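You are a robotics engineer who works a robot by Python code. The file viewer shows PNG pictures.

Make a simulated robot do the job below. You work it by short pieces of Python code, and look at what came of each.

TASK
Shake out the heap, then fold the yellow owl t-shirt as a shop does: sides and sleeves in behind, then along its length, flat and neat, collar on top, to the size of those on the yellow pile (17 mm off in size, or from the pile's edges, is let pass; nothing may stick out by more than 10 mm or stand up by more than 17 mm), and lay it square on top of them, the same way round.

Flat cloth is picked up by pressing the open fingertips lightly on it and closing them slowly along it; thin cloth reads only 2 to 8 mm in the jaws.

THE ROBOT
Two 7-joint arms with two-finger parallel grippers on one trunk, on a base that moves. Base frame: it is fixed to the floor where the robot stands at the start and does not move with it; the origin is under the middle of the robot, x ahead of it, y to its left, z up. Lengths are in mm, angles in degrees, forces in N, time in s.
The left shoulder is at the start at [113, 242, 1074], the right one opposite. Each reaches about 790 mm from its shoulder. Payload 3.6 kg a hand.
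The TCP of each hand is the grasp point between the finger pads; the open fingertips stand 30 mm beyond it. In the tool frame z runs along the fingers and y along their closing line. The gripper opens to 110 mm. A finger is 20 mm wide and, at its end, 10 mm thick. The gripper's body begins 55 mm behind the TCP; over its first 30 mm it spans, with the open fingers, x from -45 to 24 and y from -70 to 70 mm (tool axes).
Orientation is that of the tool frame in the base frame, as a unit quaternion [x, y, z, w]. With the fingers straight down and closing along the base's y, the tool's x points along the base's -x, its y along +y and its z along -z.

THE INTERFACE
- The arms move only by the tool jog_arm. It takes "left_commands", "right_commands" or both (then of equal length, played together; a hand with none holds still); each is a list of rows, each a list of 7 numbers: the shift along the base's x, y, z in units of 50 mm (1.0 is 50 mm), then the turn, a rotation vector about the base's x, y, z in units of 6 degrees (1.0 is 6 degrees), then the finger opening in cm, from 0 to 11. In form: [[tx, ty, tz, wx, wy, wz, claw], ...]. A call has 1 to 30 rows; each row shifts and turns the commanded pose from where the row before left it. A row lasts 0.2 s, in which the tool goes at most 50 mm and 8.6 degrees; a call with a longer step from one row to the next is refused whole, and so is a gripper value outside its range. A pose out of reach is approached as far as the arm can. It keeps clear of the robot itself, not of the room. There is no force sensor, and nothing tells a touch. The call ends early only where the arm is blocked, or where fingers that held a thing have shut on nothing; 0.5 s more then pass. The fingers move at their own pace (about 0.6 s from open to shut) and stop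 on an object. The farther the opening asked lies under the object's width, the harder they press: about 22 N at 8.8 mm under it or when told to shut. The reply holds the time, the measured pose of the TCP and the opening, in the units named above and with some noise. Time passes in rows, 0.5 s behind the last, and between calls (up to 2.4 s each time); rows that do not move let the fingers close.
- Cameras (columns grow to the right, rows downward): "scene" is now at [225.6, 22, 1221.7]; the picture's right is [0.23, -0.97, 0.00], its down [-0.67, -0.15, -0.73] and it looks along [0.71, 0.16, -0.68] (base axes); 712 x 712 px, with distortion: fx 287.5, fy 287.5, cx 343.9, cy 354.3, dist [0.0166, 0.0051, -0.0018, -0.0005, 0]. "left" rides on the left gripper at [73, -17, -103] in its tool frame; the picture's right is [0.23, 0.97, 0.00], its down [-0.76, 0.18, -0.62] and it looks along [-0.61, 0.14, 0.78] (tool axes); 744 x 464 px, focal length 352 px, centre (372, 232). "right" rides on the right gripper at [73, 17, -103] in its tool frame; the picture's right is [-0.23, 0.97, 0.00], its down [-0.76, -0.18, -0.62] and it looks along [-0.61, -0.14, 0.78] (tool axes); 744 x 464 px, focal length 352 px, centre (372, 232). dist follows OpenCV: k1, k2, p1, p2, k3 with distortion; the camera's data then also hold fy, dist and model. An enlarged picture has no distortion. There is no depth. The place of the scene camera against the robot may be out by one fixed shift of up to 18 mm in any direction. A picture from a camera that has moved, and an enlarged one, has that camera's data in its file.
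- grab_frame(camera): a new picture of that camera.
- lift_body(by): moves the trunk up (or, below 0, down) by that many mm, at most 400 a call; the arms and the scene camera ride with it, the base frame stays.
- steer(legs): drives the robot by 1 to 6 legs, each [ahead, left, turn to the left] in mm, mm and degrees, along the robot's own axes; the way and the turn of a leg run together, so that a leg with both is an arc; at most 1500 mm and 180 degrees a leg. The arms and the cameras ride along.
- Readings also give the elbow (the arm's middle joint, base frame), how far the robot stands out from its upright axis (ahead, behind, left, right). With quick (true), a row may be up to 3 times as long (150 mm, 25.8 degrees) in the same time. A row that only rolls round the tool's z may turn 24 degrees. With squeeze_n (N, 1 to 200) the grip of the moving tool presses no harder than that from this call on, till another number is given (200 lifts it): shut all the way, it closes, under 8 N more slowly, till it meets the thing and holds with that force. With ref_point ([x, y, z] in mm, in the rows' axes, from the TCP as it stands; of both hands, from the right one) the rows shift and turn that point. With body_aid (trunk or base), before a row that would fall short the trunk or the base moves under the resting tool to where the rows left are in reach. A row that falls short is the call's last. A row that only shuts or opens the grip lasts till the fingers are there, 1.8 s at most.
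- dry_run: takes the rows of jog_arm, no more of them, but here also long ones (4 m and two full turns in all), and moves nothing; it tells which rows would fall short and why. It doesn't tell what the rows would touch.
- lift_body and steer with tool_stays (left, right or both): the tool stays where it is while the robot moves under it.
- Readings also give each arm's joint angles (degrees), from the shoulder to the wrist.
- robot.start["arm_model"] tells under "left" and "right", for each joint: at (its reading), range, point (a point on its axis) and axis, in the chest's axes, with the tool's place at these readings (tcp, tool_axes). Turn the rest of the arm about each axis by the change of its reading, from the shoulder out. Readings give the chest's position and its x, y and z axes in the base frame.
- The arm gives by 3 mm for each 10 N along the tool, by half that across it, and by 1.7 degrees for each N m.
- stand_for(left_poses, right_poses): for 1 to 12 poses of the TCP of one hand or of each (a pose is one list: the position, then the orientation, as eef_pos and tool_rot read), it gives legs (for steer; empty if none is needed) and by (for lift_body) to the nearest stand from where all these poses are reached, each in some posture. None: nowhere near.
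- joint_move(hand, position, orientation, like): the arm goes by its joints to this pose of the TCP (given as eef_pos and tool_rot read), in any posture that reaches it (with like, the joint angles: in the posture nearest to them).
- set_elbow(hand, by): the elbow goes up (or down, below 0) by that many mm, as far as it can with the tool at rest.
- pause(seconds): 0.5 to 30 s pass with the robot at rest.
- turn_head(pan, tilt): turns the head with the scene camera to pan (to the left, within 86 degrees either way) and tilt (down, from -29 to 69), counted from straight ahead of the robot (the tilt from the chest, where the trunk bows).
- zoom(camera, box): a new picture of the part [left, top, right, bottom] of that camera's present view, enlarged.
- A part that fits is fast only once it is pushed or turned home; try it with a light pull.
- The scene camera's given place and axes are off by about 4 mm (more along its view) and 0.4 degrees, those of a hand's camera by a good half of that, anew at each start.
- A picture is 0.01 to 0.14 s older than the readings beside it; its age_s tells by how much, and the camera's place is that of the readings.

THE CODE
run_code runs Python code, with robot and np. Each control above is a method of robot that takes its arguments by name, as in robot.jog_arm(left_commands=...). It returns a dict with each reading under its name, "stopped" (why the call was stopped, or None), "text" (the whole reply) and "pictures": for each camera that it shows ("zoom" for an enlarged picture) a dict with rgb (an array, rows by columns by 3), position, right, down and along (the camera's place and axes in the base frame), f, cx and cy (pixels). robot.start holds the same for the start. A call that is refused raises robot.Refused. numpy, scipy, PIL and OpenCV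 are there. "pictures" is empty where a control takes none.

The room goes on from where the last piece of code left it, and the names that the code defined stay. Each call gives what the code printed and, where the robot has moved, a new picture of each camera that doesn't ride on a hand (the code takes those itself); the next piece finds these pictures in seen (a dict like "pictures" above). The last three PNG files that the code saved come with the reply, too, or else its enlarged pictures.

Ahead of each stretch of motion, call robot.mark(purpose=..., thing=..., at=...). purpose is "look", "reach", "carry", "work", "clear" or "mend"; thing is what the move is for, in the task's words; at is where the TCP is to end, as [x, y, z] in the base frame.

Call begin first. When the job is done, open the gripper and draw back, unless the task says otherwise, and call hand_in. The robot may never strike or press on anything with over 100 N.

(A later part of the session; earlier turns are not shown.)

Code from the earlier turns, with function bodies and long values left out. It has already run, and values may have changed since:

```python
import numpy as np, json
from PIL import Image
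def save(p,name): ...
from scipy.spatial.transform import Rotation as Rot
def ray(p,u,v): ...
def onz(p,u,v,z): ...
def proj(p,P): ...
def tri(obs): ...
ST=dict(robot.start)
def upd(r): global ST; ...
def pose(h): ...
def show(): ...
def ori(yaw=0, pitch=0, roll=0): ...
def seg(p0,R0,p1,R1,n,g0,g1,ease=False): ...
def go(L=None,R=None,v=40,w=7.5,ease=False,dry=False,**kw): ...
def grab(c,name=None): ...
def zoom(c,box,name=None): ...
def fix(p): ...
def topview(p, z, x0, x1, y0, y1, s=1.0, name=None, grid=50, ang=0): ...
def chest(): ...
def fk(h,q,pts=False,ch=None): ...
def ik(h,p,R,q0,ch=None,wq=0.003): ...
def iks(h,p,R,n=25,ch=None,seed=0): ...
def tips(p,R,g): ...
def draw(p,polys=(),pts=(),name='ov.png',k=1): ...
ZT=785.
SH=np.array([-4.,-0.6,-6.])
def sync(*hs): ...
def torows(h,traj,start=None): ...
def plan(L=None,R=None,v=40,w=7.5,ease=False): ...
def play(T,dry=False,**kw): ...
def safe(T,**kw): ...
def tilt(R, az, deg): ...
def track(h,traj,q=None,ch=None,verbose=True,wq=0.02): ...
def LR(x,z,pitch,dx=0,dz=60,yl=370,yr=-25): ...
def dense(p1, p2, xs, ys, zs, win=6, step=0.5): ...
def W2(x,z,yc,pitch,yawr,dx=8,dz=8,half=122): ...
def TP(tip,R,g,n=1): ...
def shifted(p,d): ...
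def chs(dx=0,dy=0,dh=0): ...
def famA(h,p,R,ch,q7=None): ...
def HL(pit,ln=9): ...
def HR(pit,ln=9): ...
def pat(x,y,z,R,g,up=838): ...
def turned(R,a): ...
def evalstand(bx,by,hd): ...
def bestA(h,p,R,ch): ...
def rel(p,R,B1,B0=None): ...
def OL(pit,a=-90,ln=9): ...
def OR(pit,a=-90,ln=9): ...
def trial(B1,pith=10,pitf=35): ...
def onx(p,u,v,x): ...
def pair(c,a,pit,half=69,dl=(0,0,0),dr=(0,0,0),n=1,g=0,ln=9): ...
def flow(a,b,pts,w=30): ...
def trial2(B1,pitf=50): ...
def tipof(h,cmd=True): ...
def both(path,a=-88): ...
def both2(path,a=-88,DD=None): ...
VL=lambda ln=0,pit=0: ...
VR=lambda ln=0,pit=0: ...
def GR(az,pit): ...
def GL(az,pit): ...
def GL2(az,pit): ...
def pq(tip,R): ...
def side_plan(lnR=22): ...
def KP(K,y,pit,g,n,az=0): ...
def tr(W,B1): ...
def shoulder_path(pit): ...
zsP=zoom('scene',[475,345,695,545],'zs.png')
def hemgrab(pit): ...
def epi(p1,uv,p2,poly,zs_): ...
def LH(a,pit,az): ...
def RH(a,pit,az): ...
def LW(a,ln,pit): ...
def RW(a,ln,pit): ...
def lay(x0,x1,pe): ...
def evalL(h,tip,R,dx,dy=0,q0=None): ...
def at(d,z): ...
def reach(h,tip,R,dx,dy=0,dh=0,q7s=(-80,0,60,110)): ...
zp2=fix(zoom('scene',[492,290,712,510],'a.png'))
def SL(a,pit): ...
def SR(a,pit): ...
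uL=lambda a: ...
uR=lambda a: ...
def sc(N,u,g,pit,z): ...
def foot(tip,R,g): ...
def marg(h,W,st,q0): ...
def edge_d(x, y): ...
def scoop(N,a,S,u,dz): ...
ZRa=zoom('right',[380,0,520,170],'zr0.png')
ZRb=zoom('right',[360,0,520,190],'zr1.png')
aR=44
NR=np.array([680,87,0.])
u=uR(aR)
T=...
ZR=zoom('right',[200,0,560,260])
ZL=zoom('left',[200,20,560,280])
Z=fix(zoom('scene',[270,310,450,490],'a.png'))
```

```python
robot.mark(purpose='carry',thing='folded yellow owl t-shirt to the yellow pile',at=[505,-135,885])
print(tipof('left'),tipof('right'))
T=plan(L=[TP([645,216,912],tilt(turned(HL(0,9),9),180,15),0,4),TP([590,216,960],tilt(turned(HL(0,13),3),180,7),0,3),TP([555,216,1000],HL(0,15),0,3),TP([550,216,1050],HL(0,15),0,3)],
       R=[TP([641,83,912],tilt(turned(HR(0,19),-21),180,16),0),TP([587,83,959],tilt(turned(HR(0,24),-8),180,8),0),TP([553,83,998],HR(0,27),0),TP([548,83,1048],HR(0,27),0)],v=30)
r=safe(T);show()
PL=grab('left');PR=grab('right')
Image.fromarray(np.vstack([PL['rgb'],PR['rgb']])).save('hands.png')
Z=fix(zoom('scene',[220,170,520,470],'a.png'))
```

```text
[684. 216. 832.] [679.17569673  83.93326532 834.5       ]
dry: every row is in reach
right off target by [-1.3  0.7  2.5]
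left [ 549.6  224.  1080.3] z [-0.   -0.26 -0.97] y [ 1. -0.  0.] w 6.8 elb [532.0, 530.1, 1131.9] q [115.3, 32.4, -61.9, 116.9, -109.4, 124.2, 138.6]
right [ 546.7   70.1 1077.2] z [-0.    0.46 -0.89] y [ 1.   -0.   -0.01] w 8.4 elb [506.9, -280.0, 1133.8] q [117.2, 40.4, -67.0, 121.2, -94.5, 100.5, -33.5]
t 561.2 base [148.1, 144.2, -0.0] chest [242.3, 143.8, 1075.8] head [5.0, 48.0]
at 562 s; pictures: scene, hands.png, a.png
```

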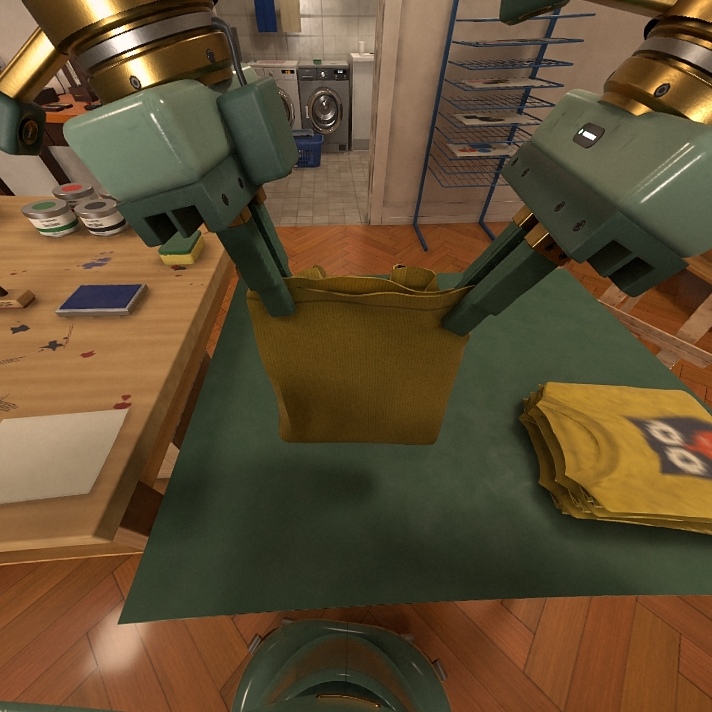

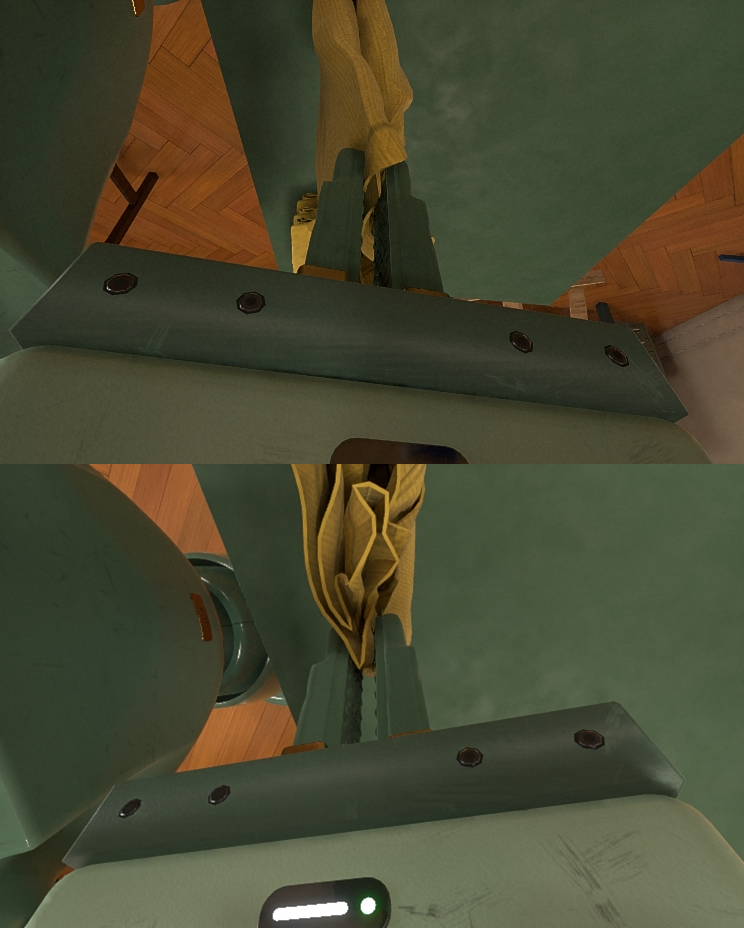

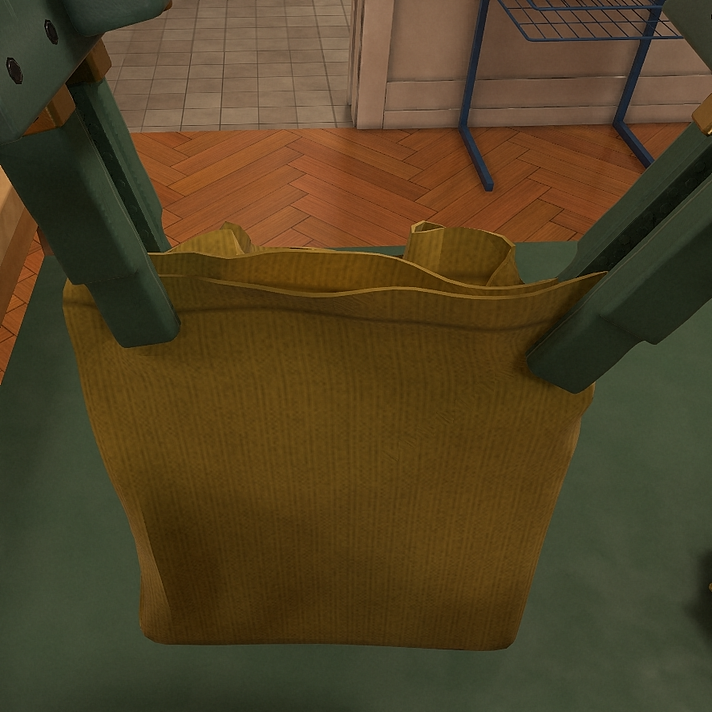

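```python
def onx(p,u,v,x):
    o,d=ray(p,u,v);return o+d*(x-o[0])/d[0]
for x in(535,543,550):
    print(x,[onx(Z,*q,x).round(0)[1:].tolist() for q in[(141,625),(160,644),(330,645),(500,650),(518,630),(64,290),(606,273),(592,395),(140,560),(560,480)]])
print('tips',[onx(Z,*q,560).round(0)[1:].tolist() for q in[(227,222),(424,221)]])
print('finger tips seen',[onx(Z,*q,537).round(0)[1:].tolist() for q in[(150,346),(550,382)]])
for h in('left','right'): print(h,tipof(h,False).round(1))
zpA=fix(zoom('scene',[500,350,712,562],'a.png'))
ZLp=zoom('left',[250,160,470,300],'zl.png')
```

```text
535 [[251.0, 852.0], [243.0, 829.0], [146.0, 846.0], [56.0, 856.0], [52.0, 880.0], [237.0, 1077.0], [78.0, 1092.0], [68.0, 1045.0], [239.0, 920.0], [65.0, 1001.0]]
543 [[255.0, 835.0], [248.0, 811.0], [146.0, 829.0], [51.0, 840.0], [47.0, 865.0], [241.0, 1071.0], [75.0, 1087.0], [64.0, 1038.0], [244.0, 907.0], [61.0, 991.0]]
550 [[259.0, 820.0], [251.0, 796.0], [145.0, 814.0], [47.0, 825.0], [43.0, 851.0], [244.0, 1065.0], [72.0, 1082.0], [60.0, 1031.0], [247.0, 895.0], [58.0, 983.0]]
tips [[189.0, 1087.0], [128.0, 1091.0]]
finger tips seen [[214.0, 1054.0], [82.0, 1048.0]]
left [ 549.6  216.3 1051.3]
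right [ 546.6   83.8 1050.5]
at 562 s; pictures: a.png, zl.png
```

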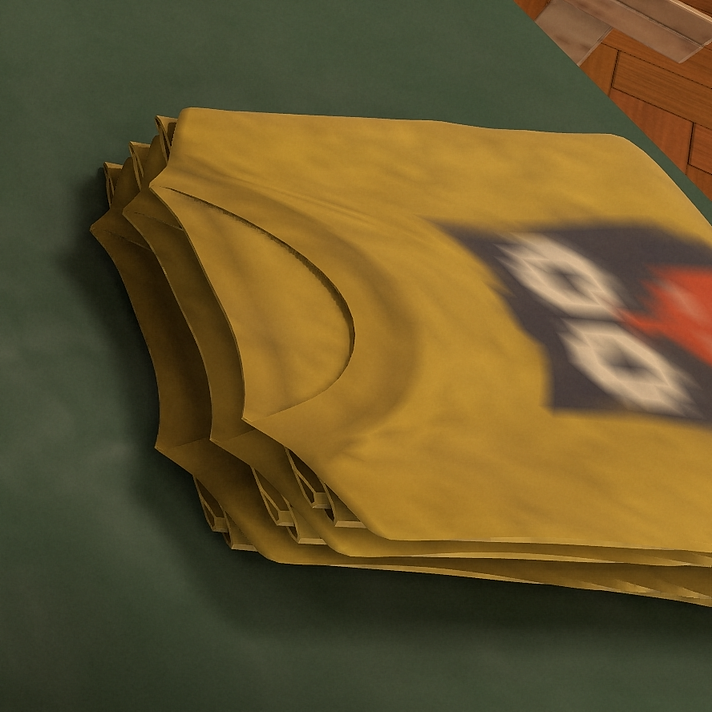

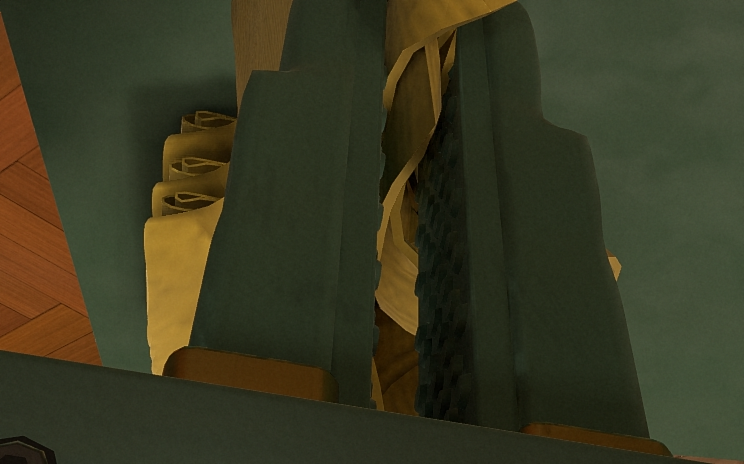

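```python
print(np.round(zsP['position']),np.round(zpA['position']),np.round(zp2['position']))
Image.fromarray(zsP['rgb']).save('a.png')
ims=[topview(p,843,460,690,-350,-80,2.2,grid=20) for p in(zsP,zpA,zp2)]
Image.fromarray(np.hstack(ims)).save('t2.png')
```

```text
[ 314.  151. 1310.] [ 367.  151. 1204.] [ 270.  151. 1204.]
at 562 s; pictures: a.png, t2.png
```

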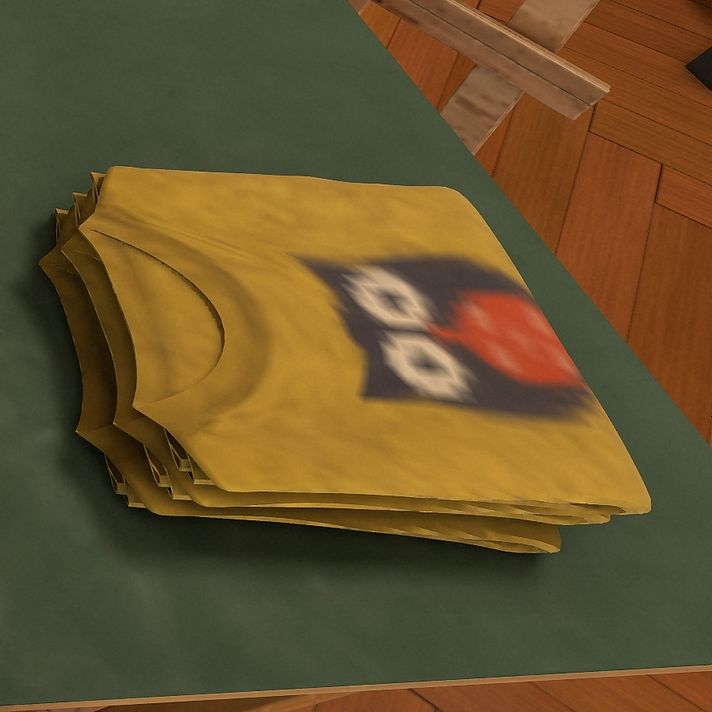

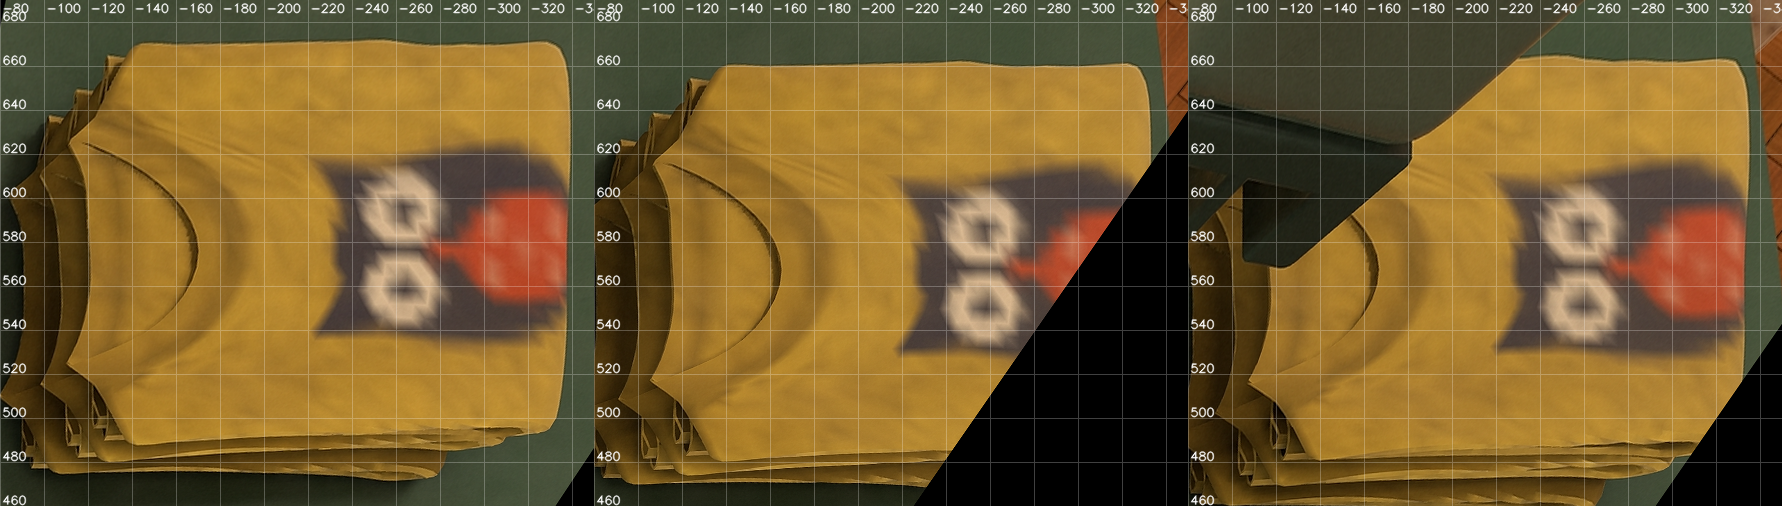

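```python
r=upd(robot.steer(legs=[[20,-40,-35]]));print(r['text'][:200]);sync('left','right');show()
print(tipof('left'),tipof('right'))
def two(c,a,pit,lnL=15,lnR=26,half=66.5,n=1,g=0,dl=(0,0,0),dr=(0,0,0)):
    u=Rot.from_euler('z',a,degrees=True).apply([0,1,0]);c=np.array(c,float)
    return TP(c+half*u+dl,OL(pit,a,lnL),g,n),TP(c-half*u+dr,OR(pit,a,lnR),g,n)
def pl2(ws,**k): return plan(L=[w[0] for w in ws],R=[w[1] for w in ws],**k)
ws=[two([545,-215,1052],-66,-8),two([571,-285,1050],-90,-22),two([571,-280,1015],-90,-25),two([571,-225,965],-90,-32),two([571,-160,862],-90,-40),two([571,-105,880],-90,-34)]
T=pl2(ws,v=30,w=6);print(len(T['left']));play(T,dry=True)
```

```text
t: 564.0
left_eef_pos: [528.8, -65.7, 1079.8]
left_tool_rot: [0.881, 0.456, -0.115, 0.061]
left_width: 6.8
left_joint angles: [115.2, 32.4, -61.9, 117.0, -109.5, 124.1, 138.7]
left_elbow: [690.9, 193.
left [ 528.8  -65.7 1079.8] z [-0.15 -0.21 -0.97] y [ 0.82 -0.58  0.  ] w 6.8 elb [690.9, 193.8, 1132.0] q [115.2, 32.4, -61.9, 117.0, -109.5, 124.1, 138.7]
right [ 438.1 -190.5 1077.1] z [ 0.26  0.37 -0.89] y [ 0.82 -0.58  0.  ] w 8.4 elb [202.8, -454.1, 1134.8] q [117.3, 40.5, -67.0, 121.5, -94.8, 100.4, -33.4]
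t 564.0 base [152.2, 100.6, -35.4] chest [232.0, 45.5, 1075.6] head [5.0, 48.0]
[ 524.39465478  -72.06422212 1050.81570062] [ 446.03463573 -179.42254659 1050.37301772]
23
dry: right hand would fall short: row 22, 23 (row 22: the arm would meet the robot's body; short by 13.0 mm and 1.0 degrees; the last pose is in reach with the trunk moved by -50.0 mm; with body_aid the robot looks for a place from which the rows are in reach)
at 564 s; pictures: scene
```

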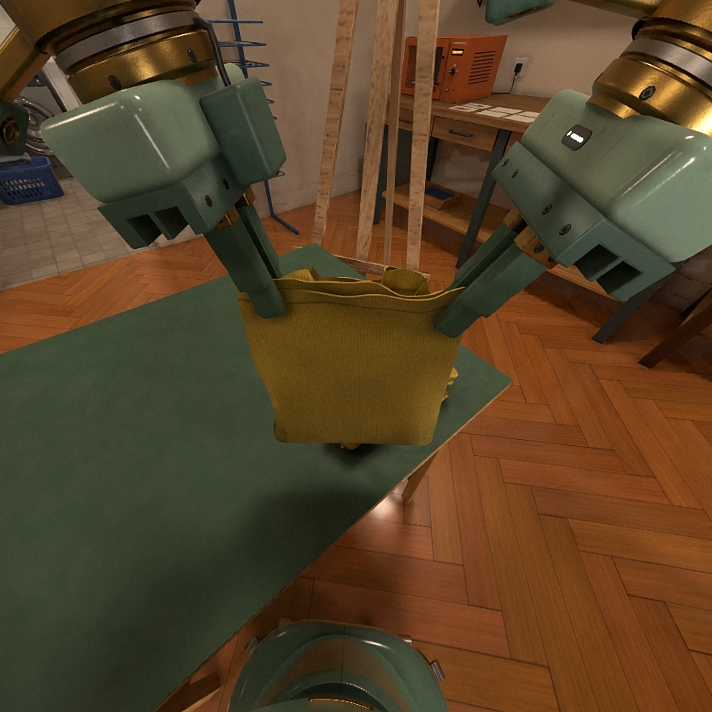

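```python
def nat(c,pl,pr,al=18,ar=38,half=66.5,a=-90,n=1,g=0,dl=(0,0,0),dr=(0,0,0)):
    u=Rot.from_euler('z',a,degrees=True).apply([0,1,0]);c=np.array(c,float)
    return TP(c+half*u+dl,LH(a-al,pl,a-al),g,n),TP(c-half*u+dr,RH(a+ar,pr,a+ar),g,n)
base=[two([545,-215,1052],-66,-8),two([571,-285,1050],-90,-20),two([571,-280,1015],-90,-22),nat([571,-225,965],34,38,14,32),nat([571,-160,862],40,40)]
for ext in([nat([571,-130,872],32,30,half=80,g=16),nat([571,-105,900],20,16,half=88,g=20)],[nat([571,-125,866],36,34,half=84,g=16),nat([571,-105,890],25,22,half=90,g=20)]):
    T=pl2(base+ext,v=30,w=6);print(len(T['left']));play(T,dry=True)
```

```text
29
dry: every row is in reach
28
dry: every row is in reach
at 564 s; pictures: scene
```

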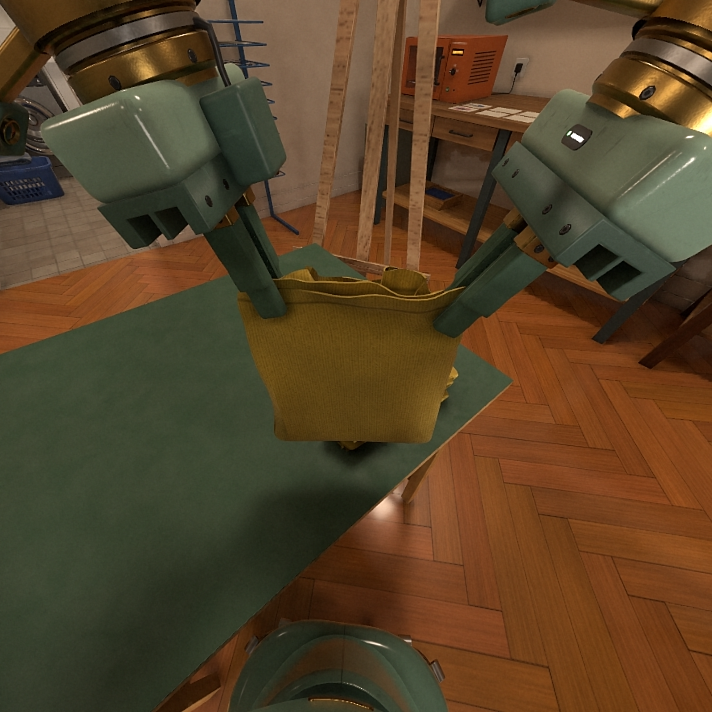

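```python
ws=[two([540,-205,1052],-64,-8),two([571,-275,1045],-90,-22)]
r=safe(pl2(ws,v=25,w=5));show()
PL=grab('left');PR=grab('right')
Image.fromarray(np.vstack([PL['rgb'],PR['rgb']])).save('hands.png')
Z=fix(zoom('scene',[250,200,530,480],'a.png'))
```

```text
dry: every row is in reach
left [ 645.1 -265.  1071. ] z [-0.26 -0.36 -0.9 ] y [ 0.   -0.93  0.37] w 6.5 elb [645.0, 71.1, 1144.2] q [117.5, 8.5, -75.8, 57.4, -106.6, 108.5, 51.1]
right [ 490.4 -265.2 1069.7] z [ 0.44 -0.33 -0.83] y [ 0.   -0.93  0.37] w 8.1 elb [222.9, -423.3, 1200.9] q [132.9, 33.1, -86.7, 122.6, -132.3, 114.9, 10.4]
t 567.8 base [152.2, 100.7, -35.3] chest [231.7, 45.1, 1075.6] head [5.0, 48.0]
at 568 s; pictures: scene, hands.png, a.png
```

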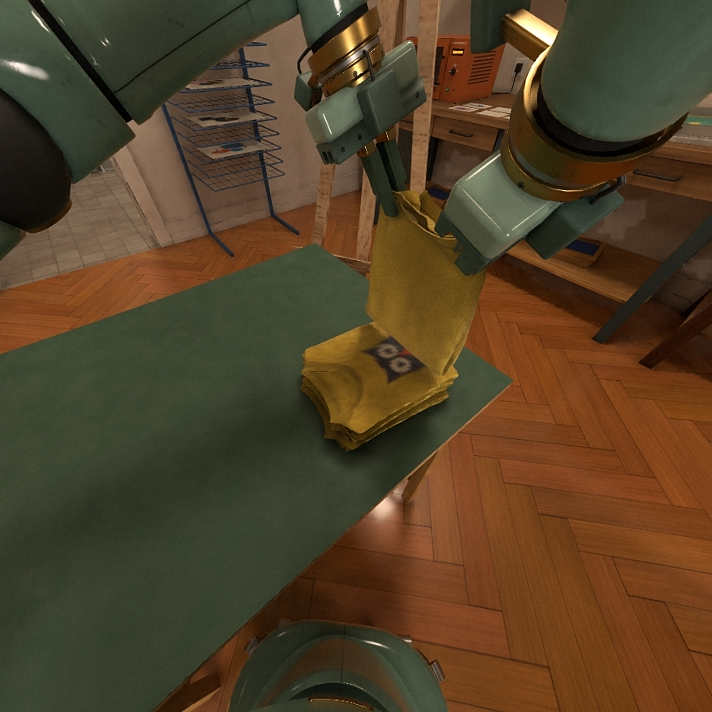

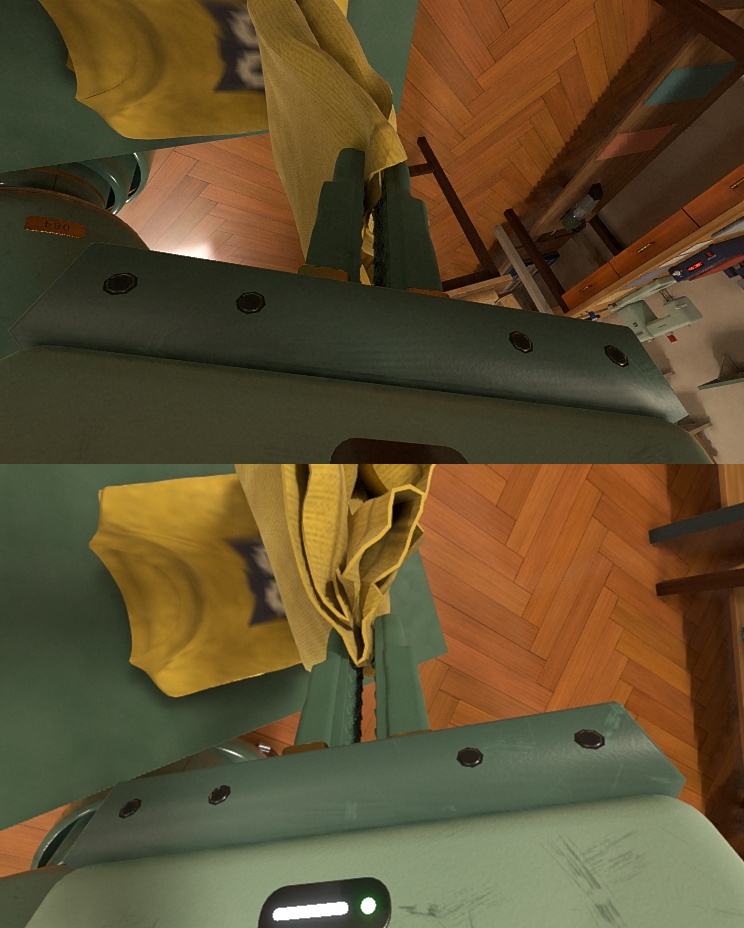

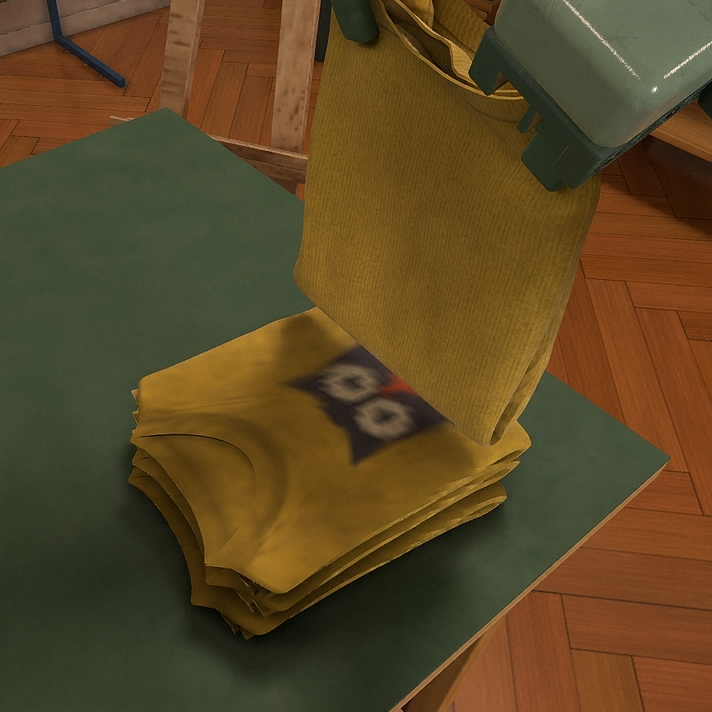

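```python
print(SH)
def fix2(p):
    q=dict(p);q['position']=np.array(p['position'],float)+Rot.from_euler('z',ST['robot x, y, heading'][2],degrees=True).apply(SH);return q
Zs=fix2(zoom('scene',[290,290,470,470],'a.png'));ZR=zoom('right',[60,0,460,250],'zr.png');ZL=zoom('left',[40,0,420,237],'zl.png')
a=topview(Zs,843,460,690,-350,-80,2.2,grid=20);b_=topview(ZR,843,460,690,-350,-80,2.2,grid=20);c=topview(ZL,840,460,690,-350,-80,2.2,grid=20)
Image.fromarray(np.hstack([a,b_,c])).save('t2.png')
Image.fromarray(np.vstack([ZL['rgb'],ZR['rgb']])).save('hands.png');Image.fromarray(Zs['rgb']).save('a.png')
```

```text
[-4.  -0.6 -6. ]
at 568 s; pictures: t2.png, hands.png, a.png
```

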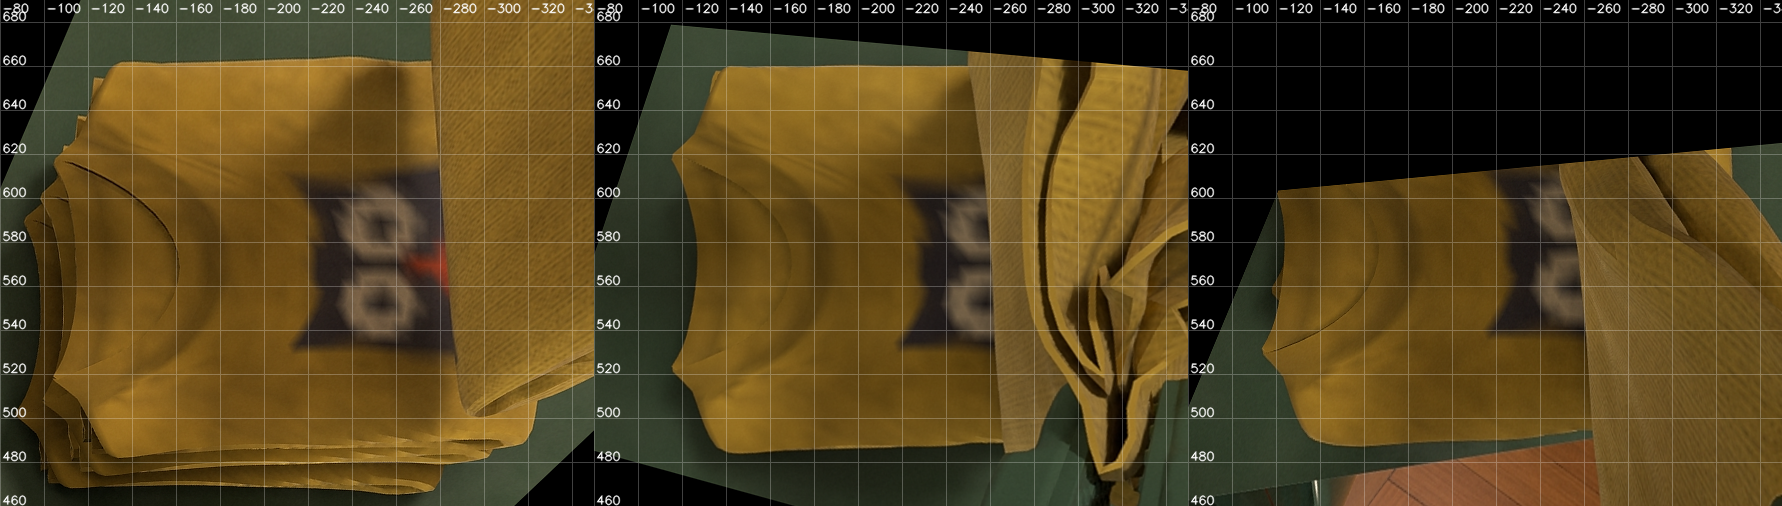

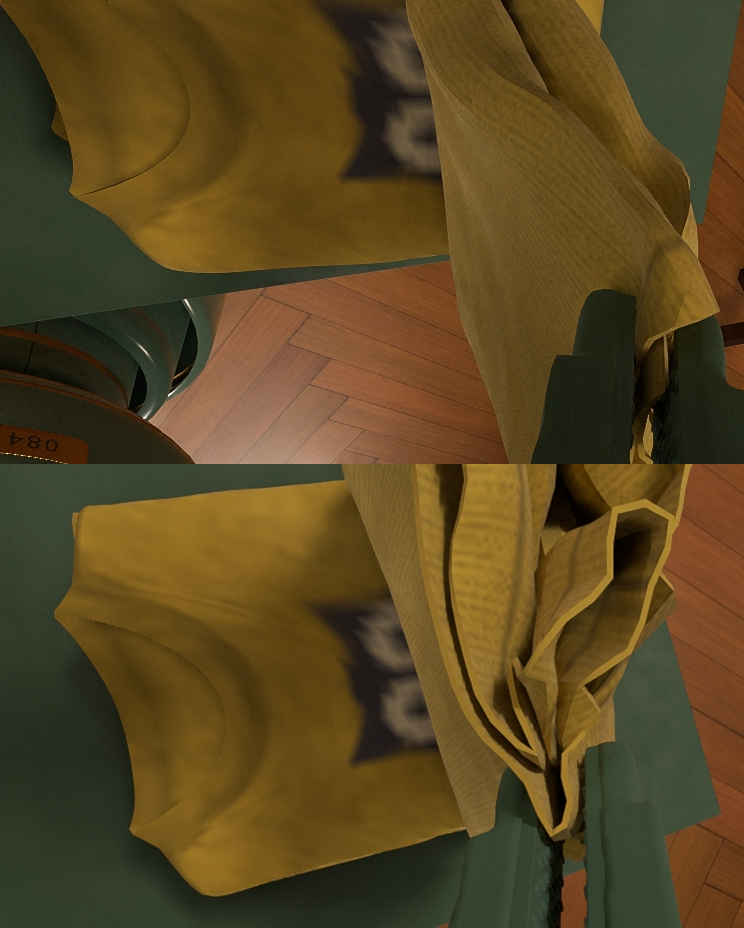

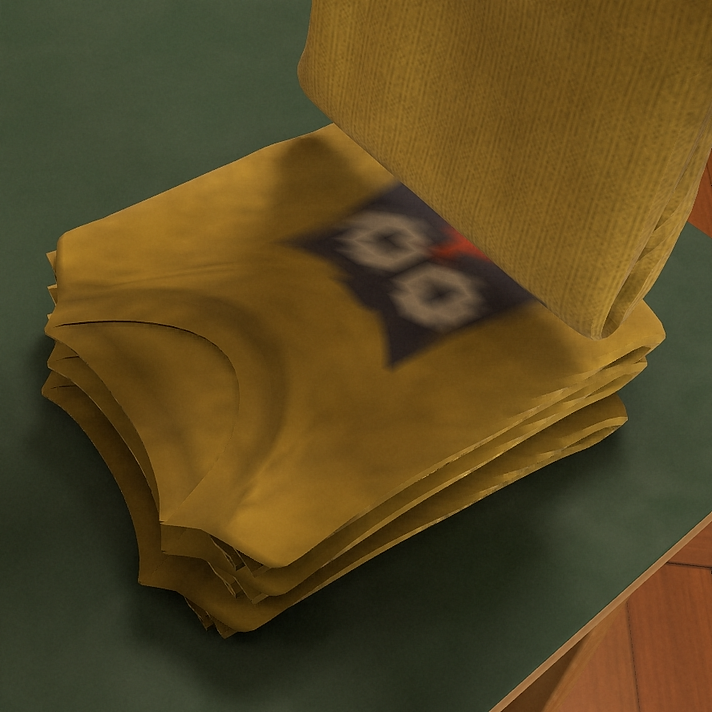

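```python
ZRs=shifted(ZR,np.array([-1,4,0.]))
print('near corner',tri([(Zs,598,338),(ZRs,474,372)]))
for x in(483,488,493): print(x,[onx(Zs,*q,x).round(0)[1:].tolist() for q in[(598,338),(612,300),(632,305),(690,170),(712,180)]])
for x in(655,662,669): print(x,[onx(Zs,*q,x).round(0)[1:].tolist() for q in[(298,70),(310,100),(312,0)]])
print('pile near fold corner',[onz(Zs,665,335,z).round(0).tolist() for z in(835,840,845)])
print('fold corner top tri',tri([(Zs,655,343),(zsP,648,505)]))
print('near tip',tri([(Zs,160,522),(ZRs,130,366)]),'far tip',tri([(Zs,46,328),(ZRs,54,148)]),'ear',tri([(Zs,388,370),(ZRs,350,301)]))
```

```text
near corner (array([ 484.8, -262.5,  883.2]), [1.9, 1.9])
483 [[-263.0, 884.0], [-262.0, 906.0], [-275.0, 895.0], [-275.0, 960.0], [-290.0, 949.0]]
488 [[-272.0, 873.0], [-271.0, 895.0], [-284.0, 884.0], [-284.0, 952.0], [-299.0, 940.0]]
493 [[-280.0, 862.0], [-279.0, 885.0], [-293.0, 874.0], [-293.0, 944.0], [-309.0, 931.0]]
655 [[-248.0, 891.0], [-256.0, 871.0], [-253.0, 926.0]]
662 [[-253.0, 884.0], [-261.0, 863.0], [-258.0, 919.0]]
669 [[-258.0, 877.0], [-266.0, 856.0], [-263.0, 913.0]]
pile near fold corner [[493.0, -325.0, 835.0], [491.0, -321.0, 840.0], [488.0, -317.0, 845.0]]
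fold corner top tri (array([ 469.5, -268.1,  900.4]), [4.8, 4.8])
near tip (array([ 522.9, -107.3,  831.8]), [0.9, 0.9]) far tip (array([ 622. , -108.3,  835.4]), [1.3, 1.3]) ear (array([ 531.7, -213.6,  841.4]), [0.5, 0.5])
at 568 s; pictures: none, as the robot has not moved
```

```python
dl=(0,0,-3)
ws=[two([570.5,-330,1036],-93,-26,dl=dl,n=4),two([570.5,-331,1020],-93,-26,dl=dl,n=3),two([570.5,-328,1011],-93,-27,dl=dl,n=2),
    two([570.5,-272,997],-92,-32,dl=dl,n=4),nat([570.5,-224,970],38,42,17,34,a=-91,dl=dl,n=4)]
T=pl2(ws,v=25,w=5);print(len(T['left']))
r=safe(T);show()
PL=grab('left');PR=grab('right')
Image.fromarray(np.vstack([PL['rgb'],PR['rgb']])).save('hands.png')
Zs=fix2(zoom('scene',[290,280,480,470],'a.png'))
```

```text
19
dry: every row is in reach
left [ 642.8 -208.2  989.7] z [-0.19 -0.58 -0.79] y [-0.25 -0.75  0.61] w 6.5 elb [694.0, 178.0, 1052.9] q [99.7, 30.3, -69.5, 95.8, -111.6, 83.8, 56.9]
right [ 492.7 -206.1  992.2] z [ 0.37 -0.56 -0.74] y [ 0.4  -0.62  0.67] w 8.1 elb [306.2, -347.1, 1228.2] q [136.9, 11.7, -102.7, 125.4, -139.2, 118.5, 1.9]
t 572.9 base [152.2, 100.6, -35.3] chest [231.8, 45.2, 1075.6] head [5.0, 48.0]
at 573 s; pictures: scene, hands.png, a.png
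```

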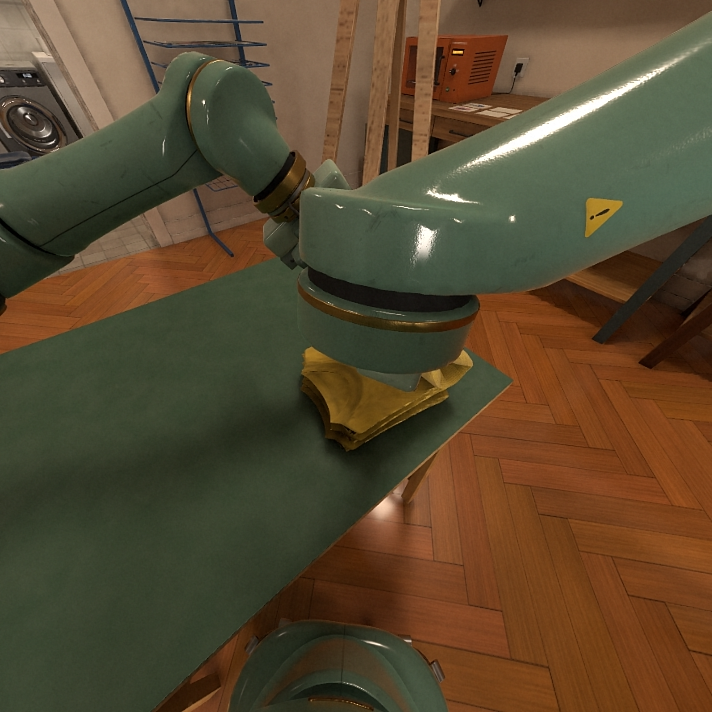

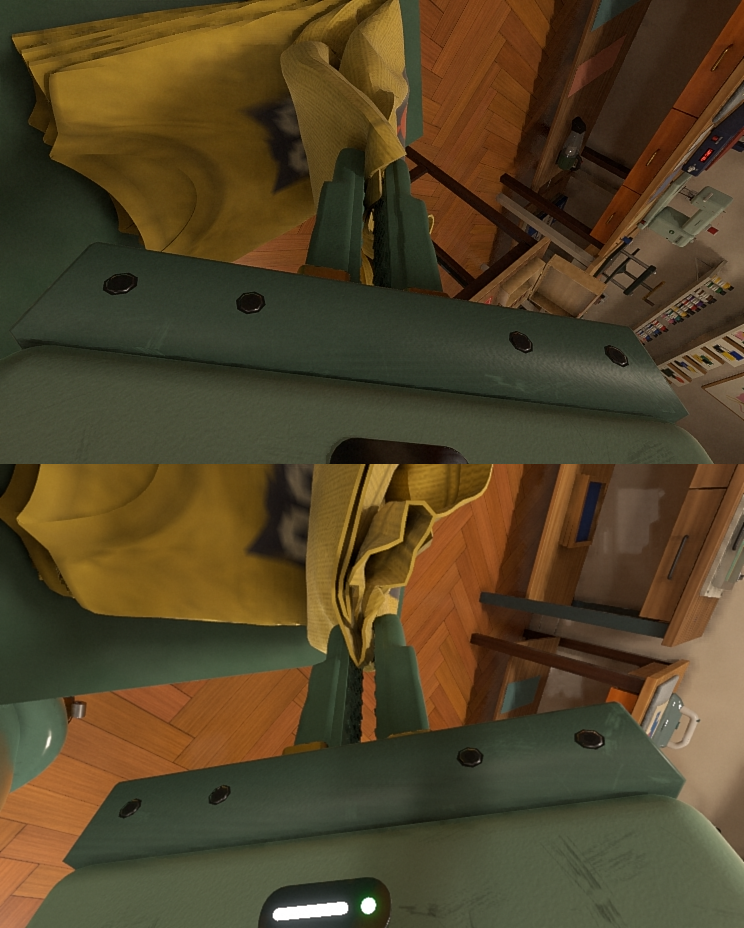

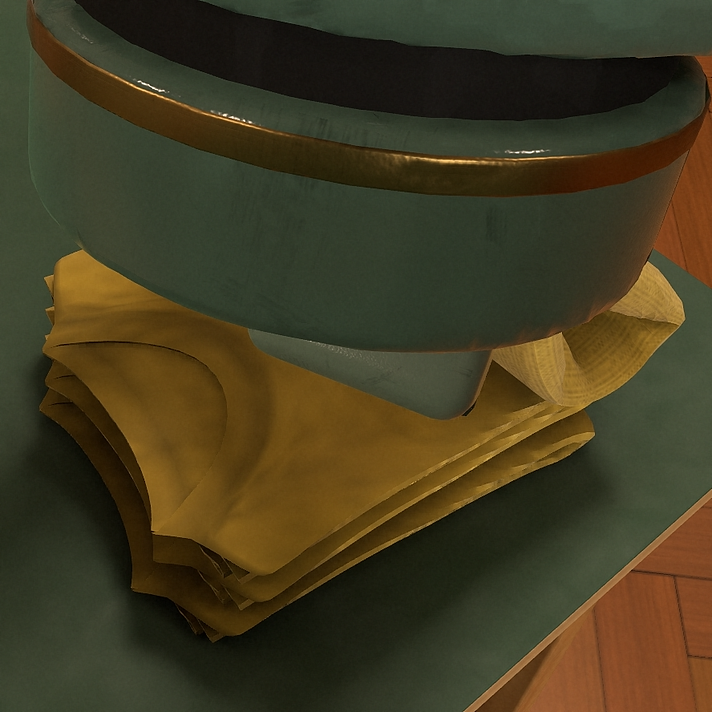

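```python
for z in(843,850,858,866): print(z,[onz(Zs,*q,z).round(0)[:2].tolist() for q in[(575,407),(684,322),(660,268),(535,395),(600,312)]])
ZL=zoom('left',[230,0,470,150],'zl.png');Z2=fix2(zoom('scene',[410,335,490,415],'b.png'));ZR=zoom('right',[230,80,450,217],'zr.png')
```

```text
843 [[481.0, -280.0], [491.0, -352.0], [519.0, -367.0], [494.0, -270.0], [513.0, -324.0]]
850 [[478.0, -274.0], [488.0, -345.0], [515.0, -360.0], [491.0, -265.0], [510.0, -319.0]]
858 [[475.0, -269.0], [484.0, -338.0], [511.0, -352.0], [487.0, -259.0], [506.0, -312.0]]
866 [[472.0, -263.0], [481.0, -331.0], [507.0, -345.0], [484.0, -254.0], [502.0, -305.0]]
at 573 s; pictures: zl.png, b.png, zr.png
```

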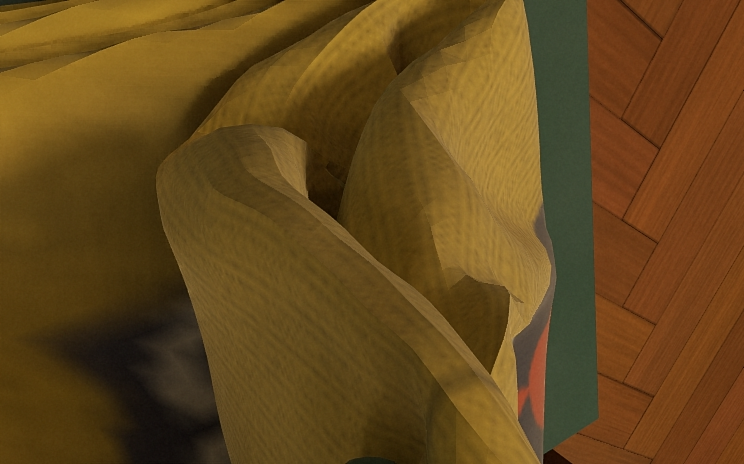

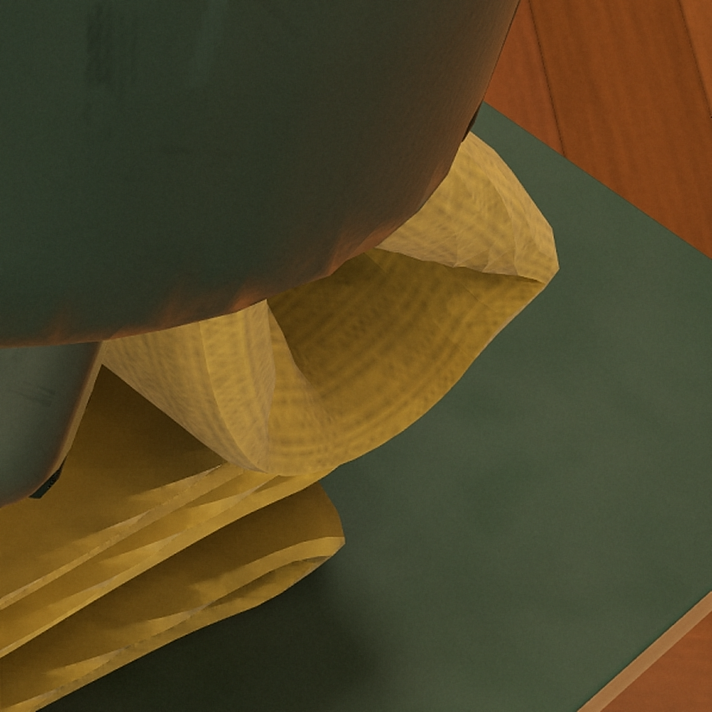

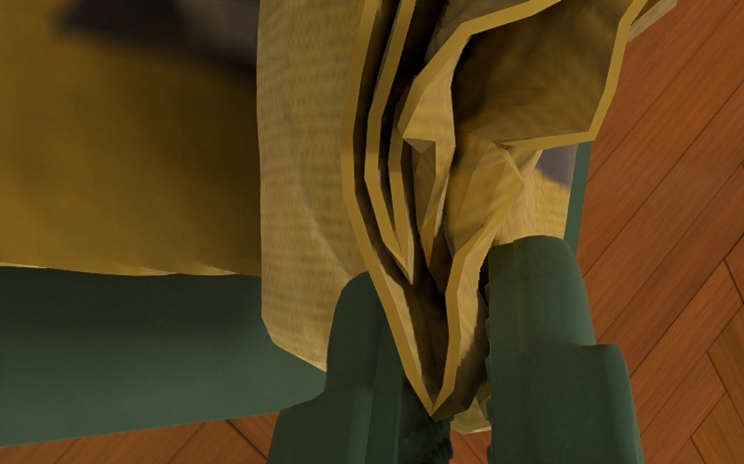

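```python
for z in(842,850,858): print(z,[onz(ZL,*q,z).round(0)[:2].tolist() for q in[(200,128),(280,52),(340,15),(523,5),(300,0),(150,45),(10,80)]])
ws=[nat([572,-190,932],42,43,18,37,a=-90,dl=dl,n=4),nat([573,-170,895],42,42,18,38,a=-90,dl=dl,n=4)]
r=safe(pl2(ws,v=25,w=5));show()
PL=grab('left');PR=grab('right')
Image.fromarray(np.vstack([PL['rgb'],PR['rgb']])).save('hands.png')
Zs=fix2(zoom('scene',[290,280,480,470],'a.png'))
```

```text
842 [[646.0, -259.0], [655.0, -279.0], [659.0, -294.0], [651.0, -343.0], [664.0, -285.0], [663.0, -251.0], [663.0, -224.0]]
850 [[649.0, -255.0], [658.0, -275.0], [662.0, -289.0], [654.0, -337.0], [666.0, -281.0], [665.0, -248.0], [666.0, -221.0]]
858 [[653.0, -251.0], [661.0, -270.0], [665.0, -284.0], [657.0, -330.0], [669.0, -276.0], [668.0, -245.0], [668.0, -219.0]]
dry: every row is in reach
left [ 645.7 -151.1  913.7] z [-0.21 -0.64 -0.74] y [-0.23 -0.71  0.67] w 6.5 elb [689.2, 253.2, 993.1] q [84.3, 42.6, -65.8, 108.9, -113.9, 73.6, 57.2]
right [ 493.6 -153.5  917. ] z [ 0.41 -0.53 -0.74] y [ 0.46 -0.59  0.67] w 8.1 elb [360.1, -307.2, 1186.1] q [128.6, 0.0, -107.6, 125.7, -146.7, 117.1, 12.8]
t 575.9 base [152.2, 100.7, -35.3] chest [231.9, 45.2, 1075.3] head [5.0, 48.0]
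at 576 s; pictures: scene, hands.png, a.png
```

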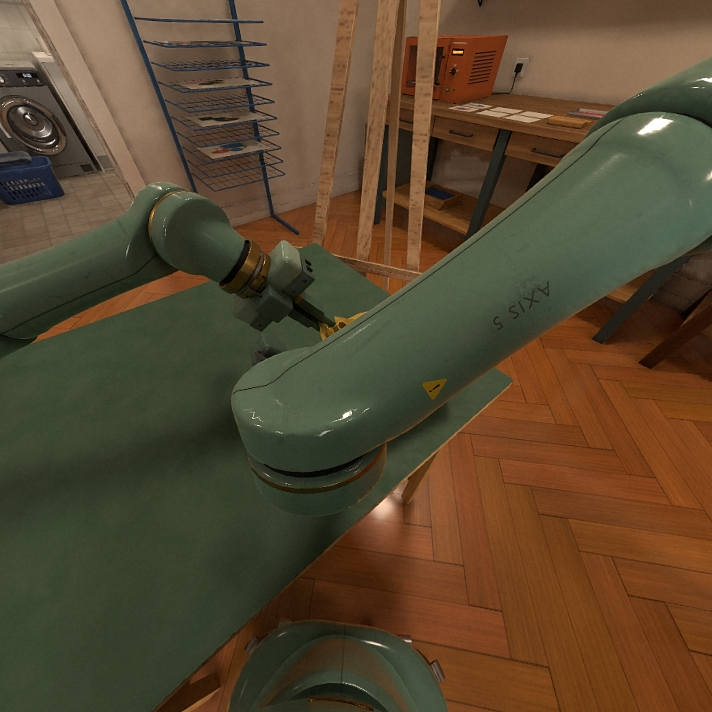

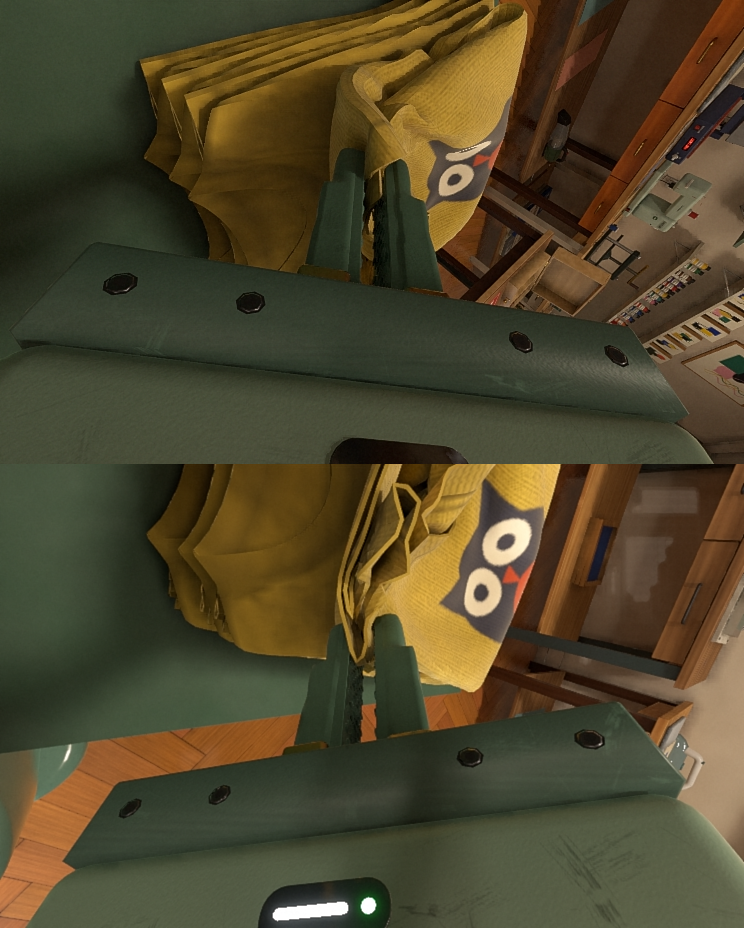

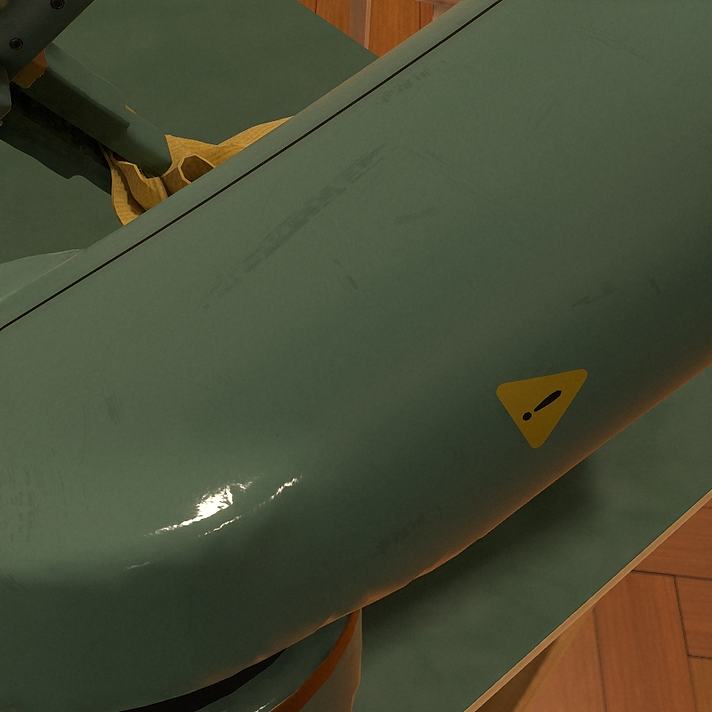

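```python
ZL=zoom('left',[300,0,560,260],'zl.png');ZR=zoom('right',[320,0,600,260],'zr.png')
a=topview(PL,855,450,700,-370,-80,2.2,grid=20);b_=topview(PR,858,450,700,-370,-80,2.2,grid=20)
Image.fromarray(np.hstack([a,b_])).save('t2.png')
```

```text
at 576 s; pictures: zl.png, zr.png, t2.png
```

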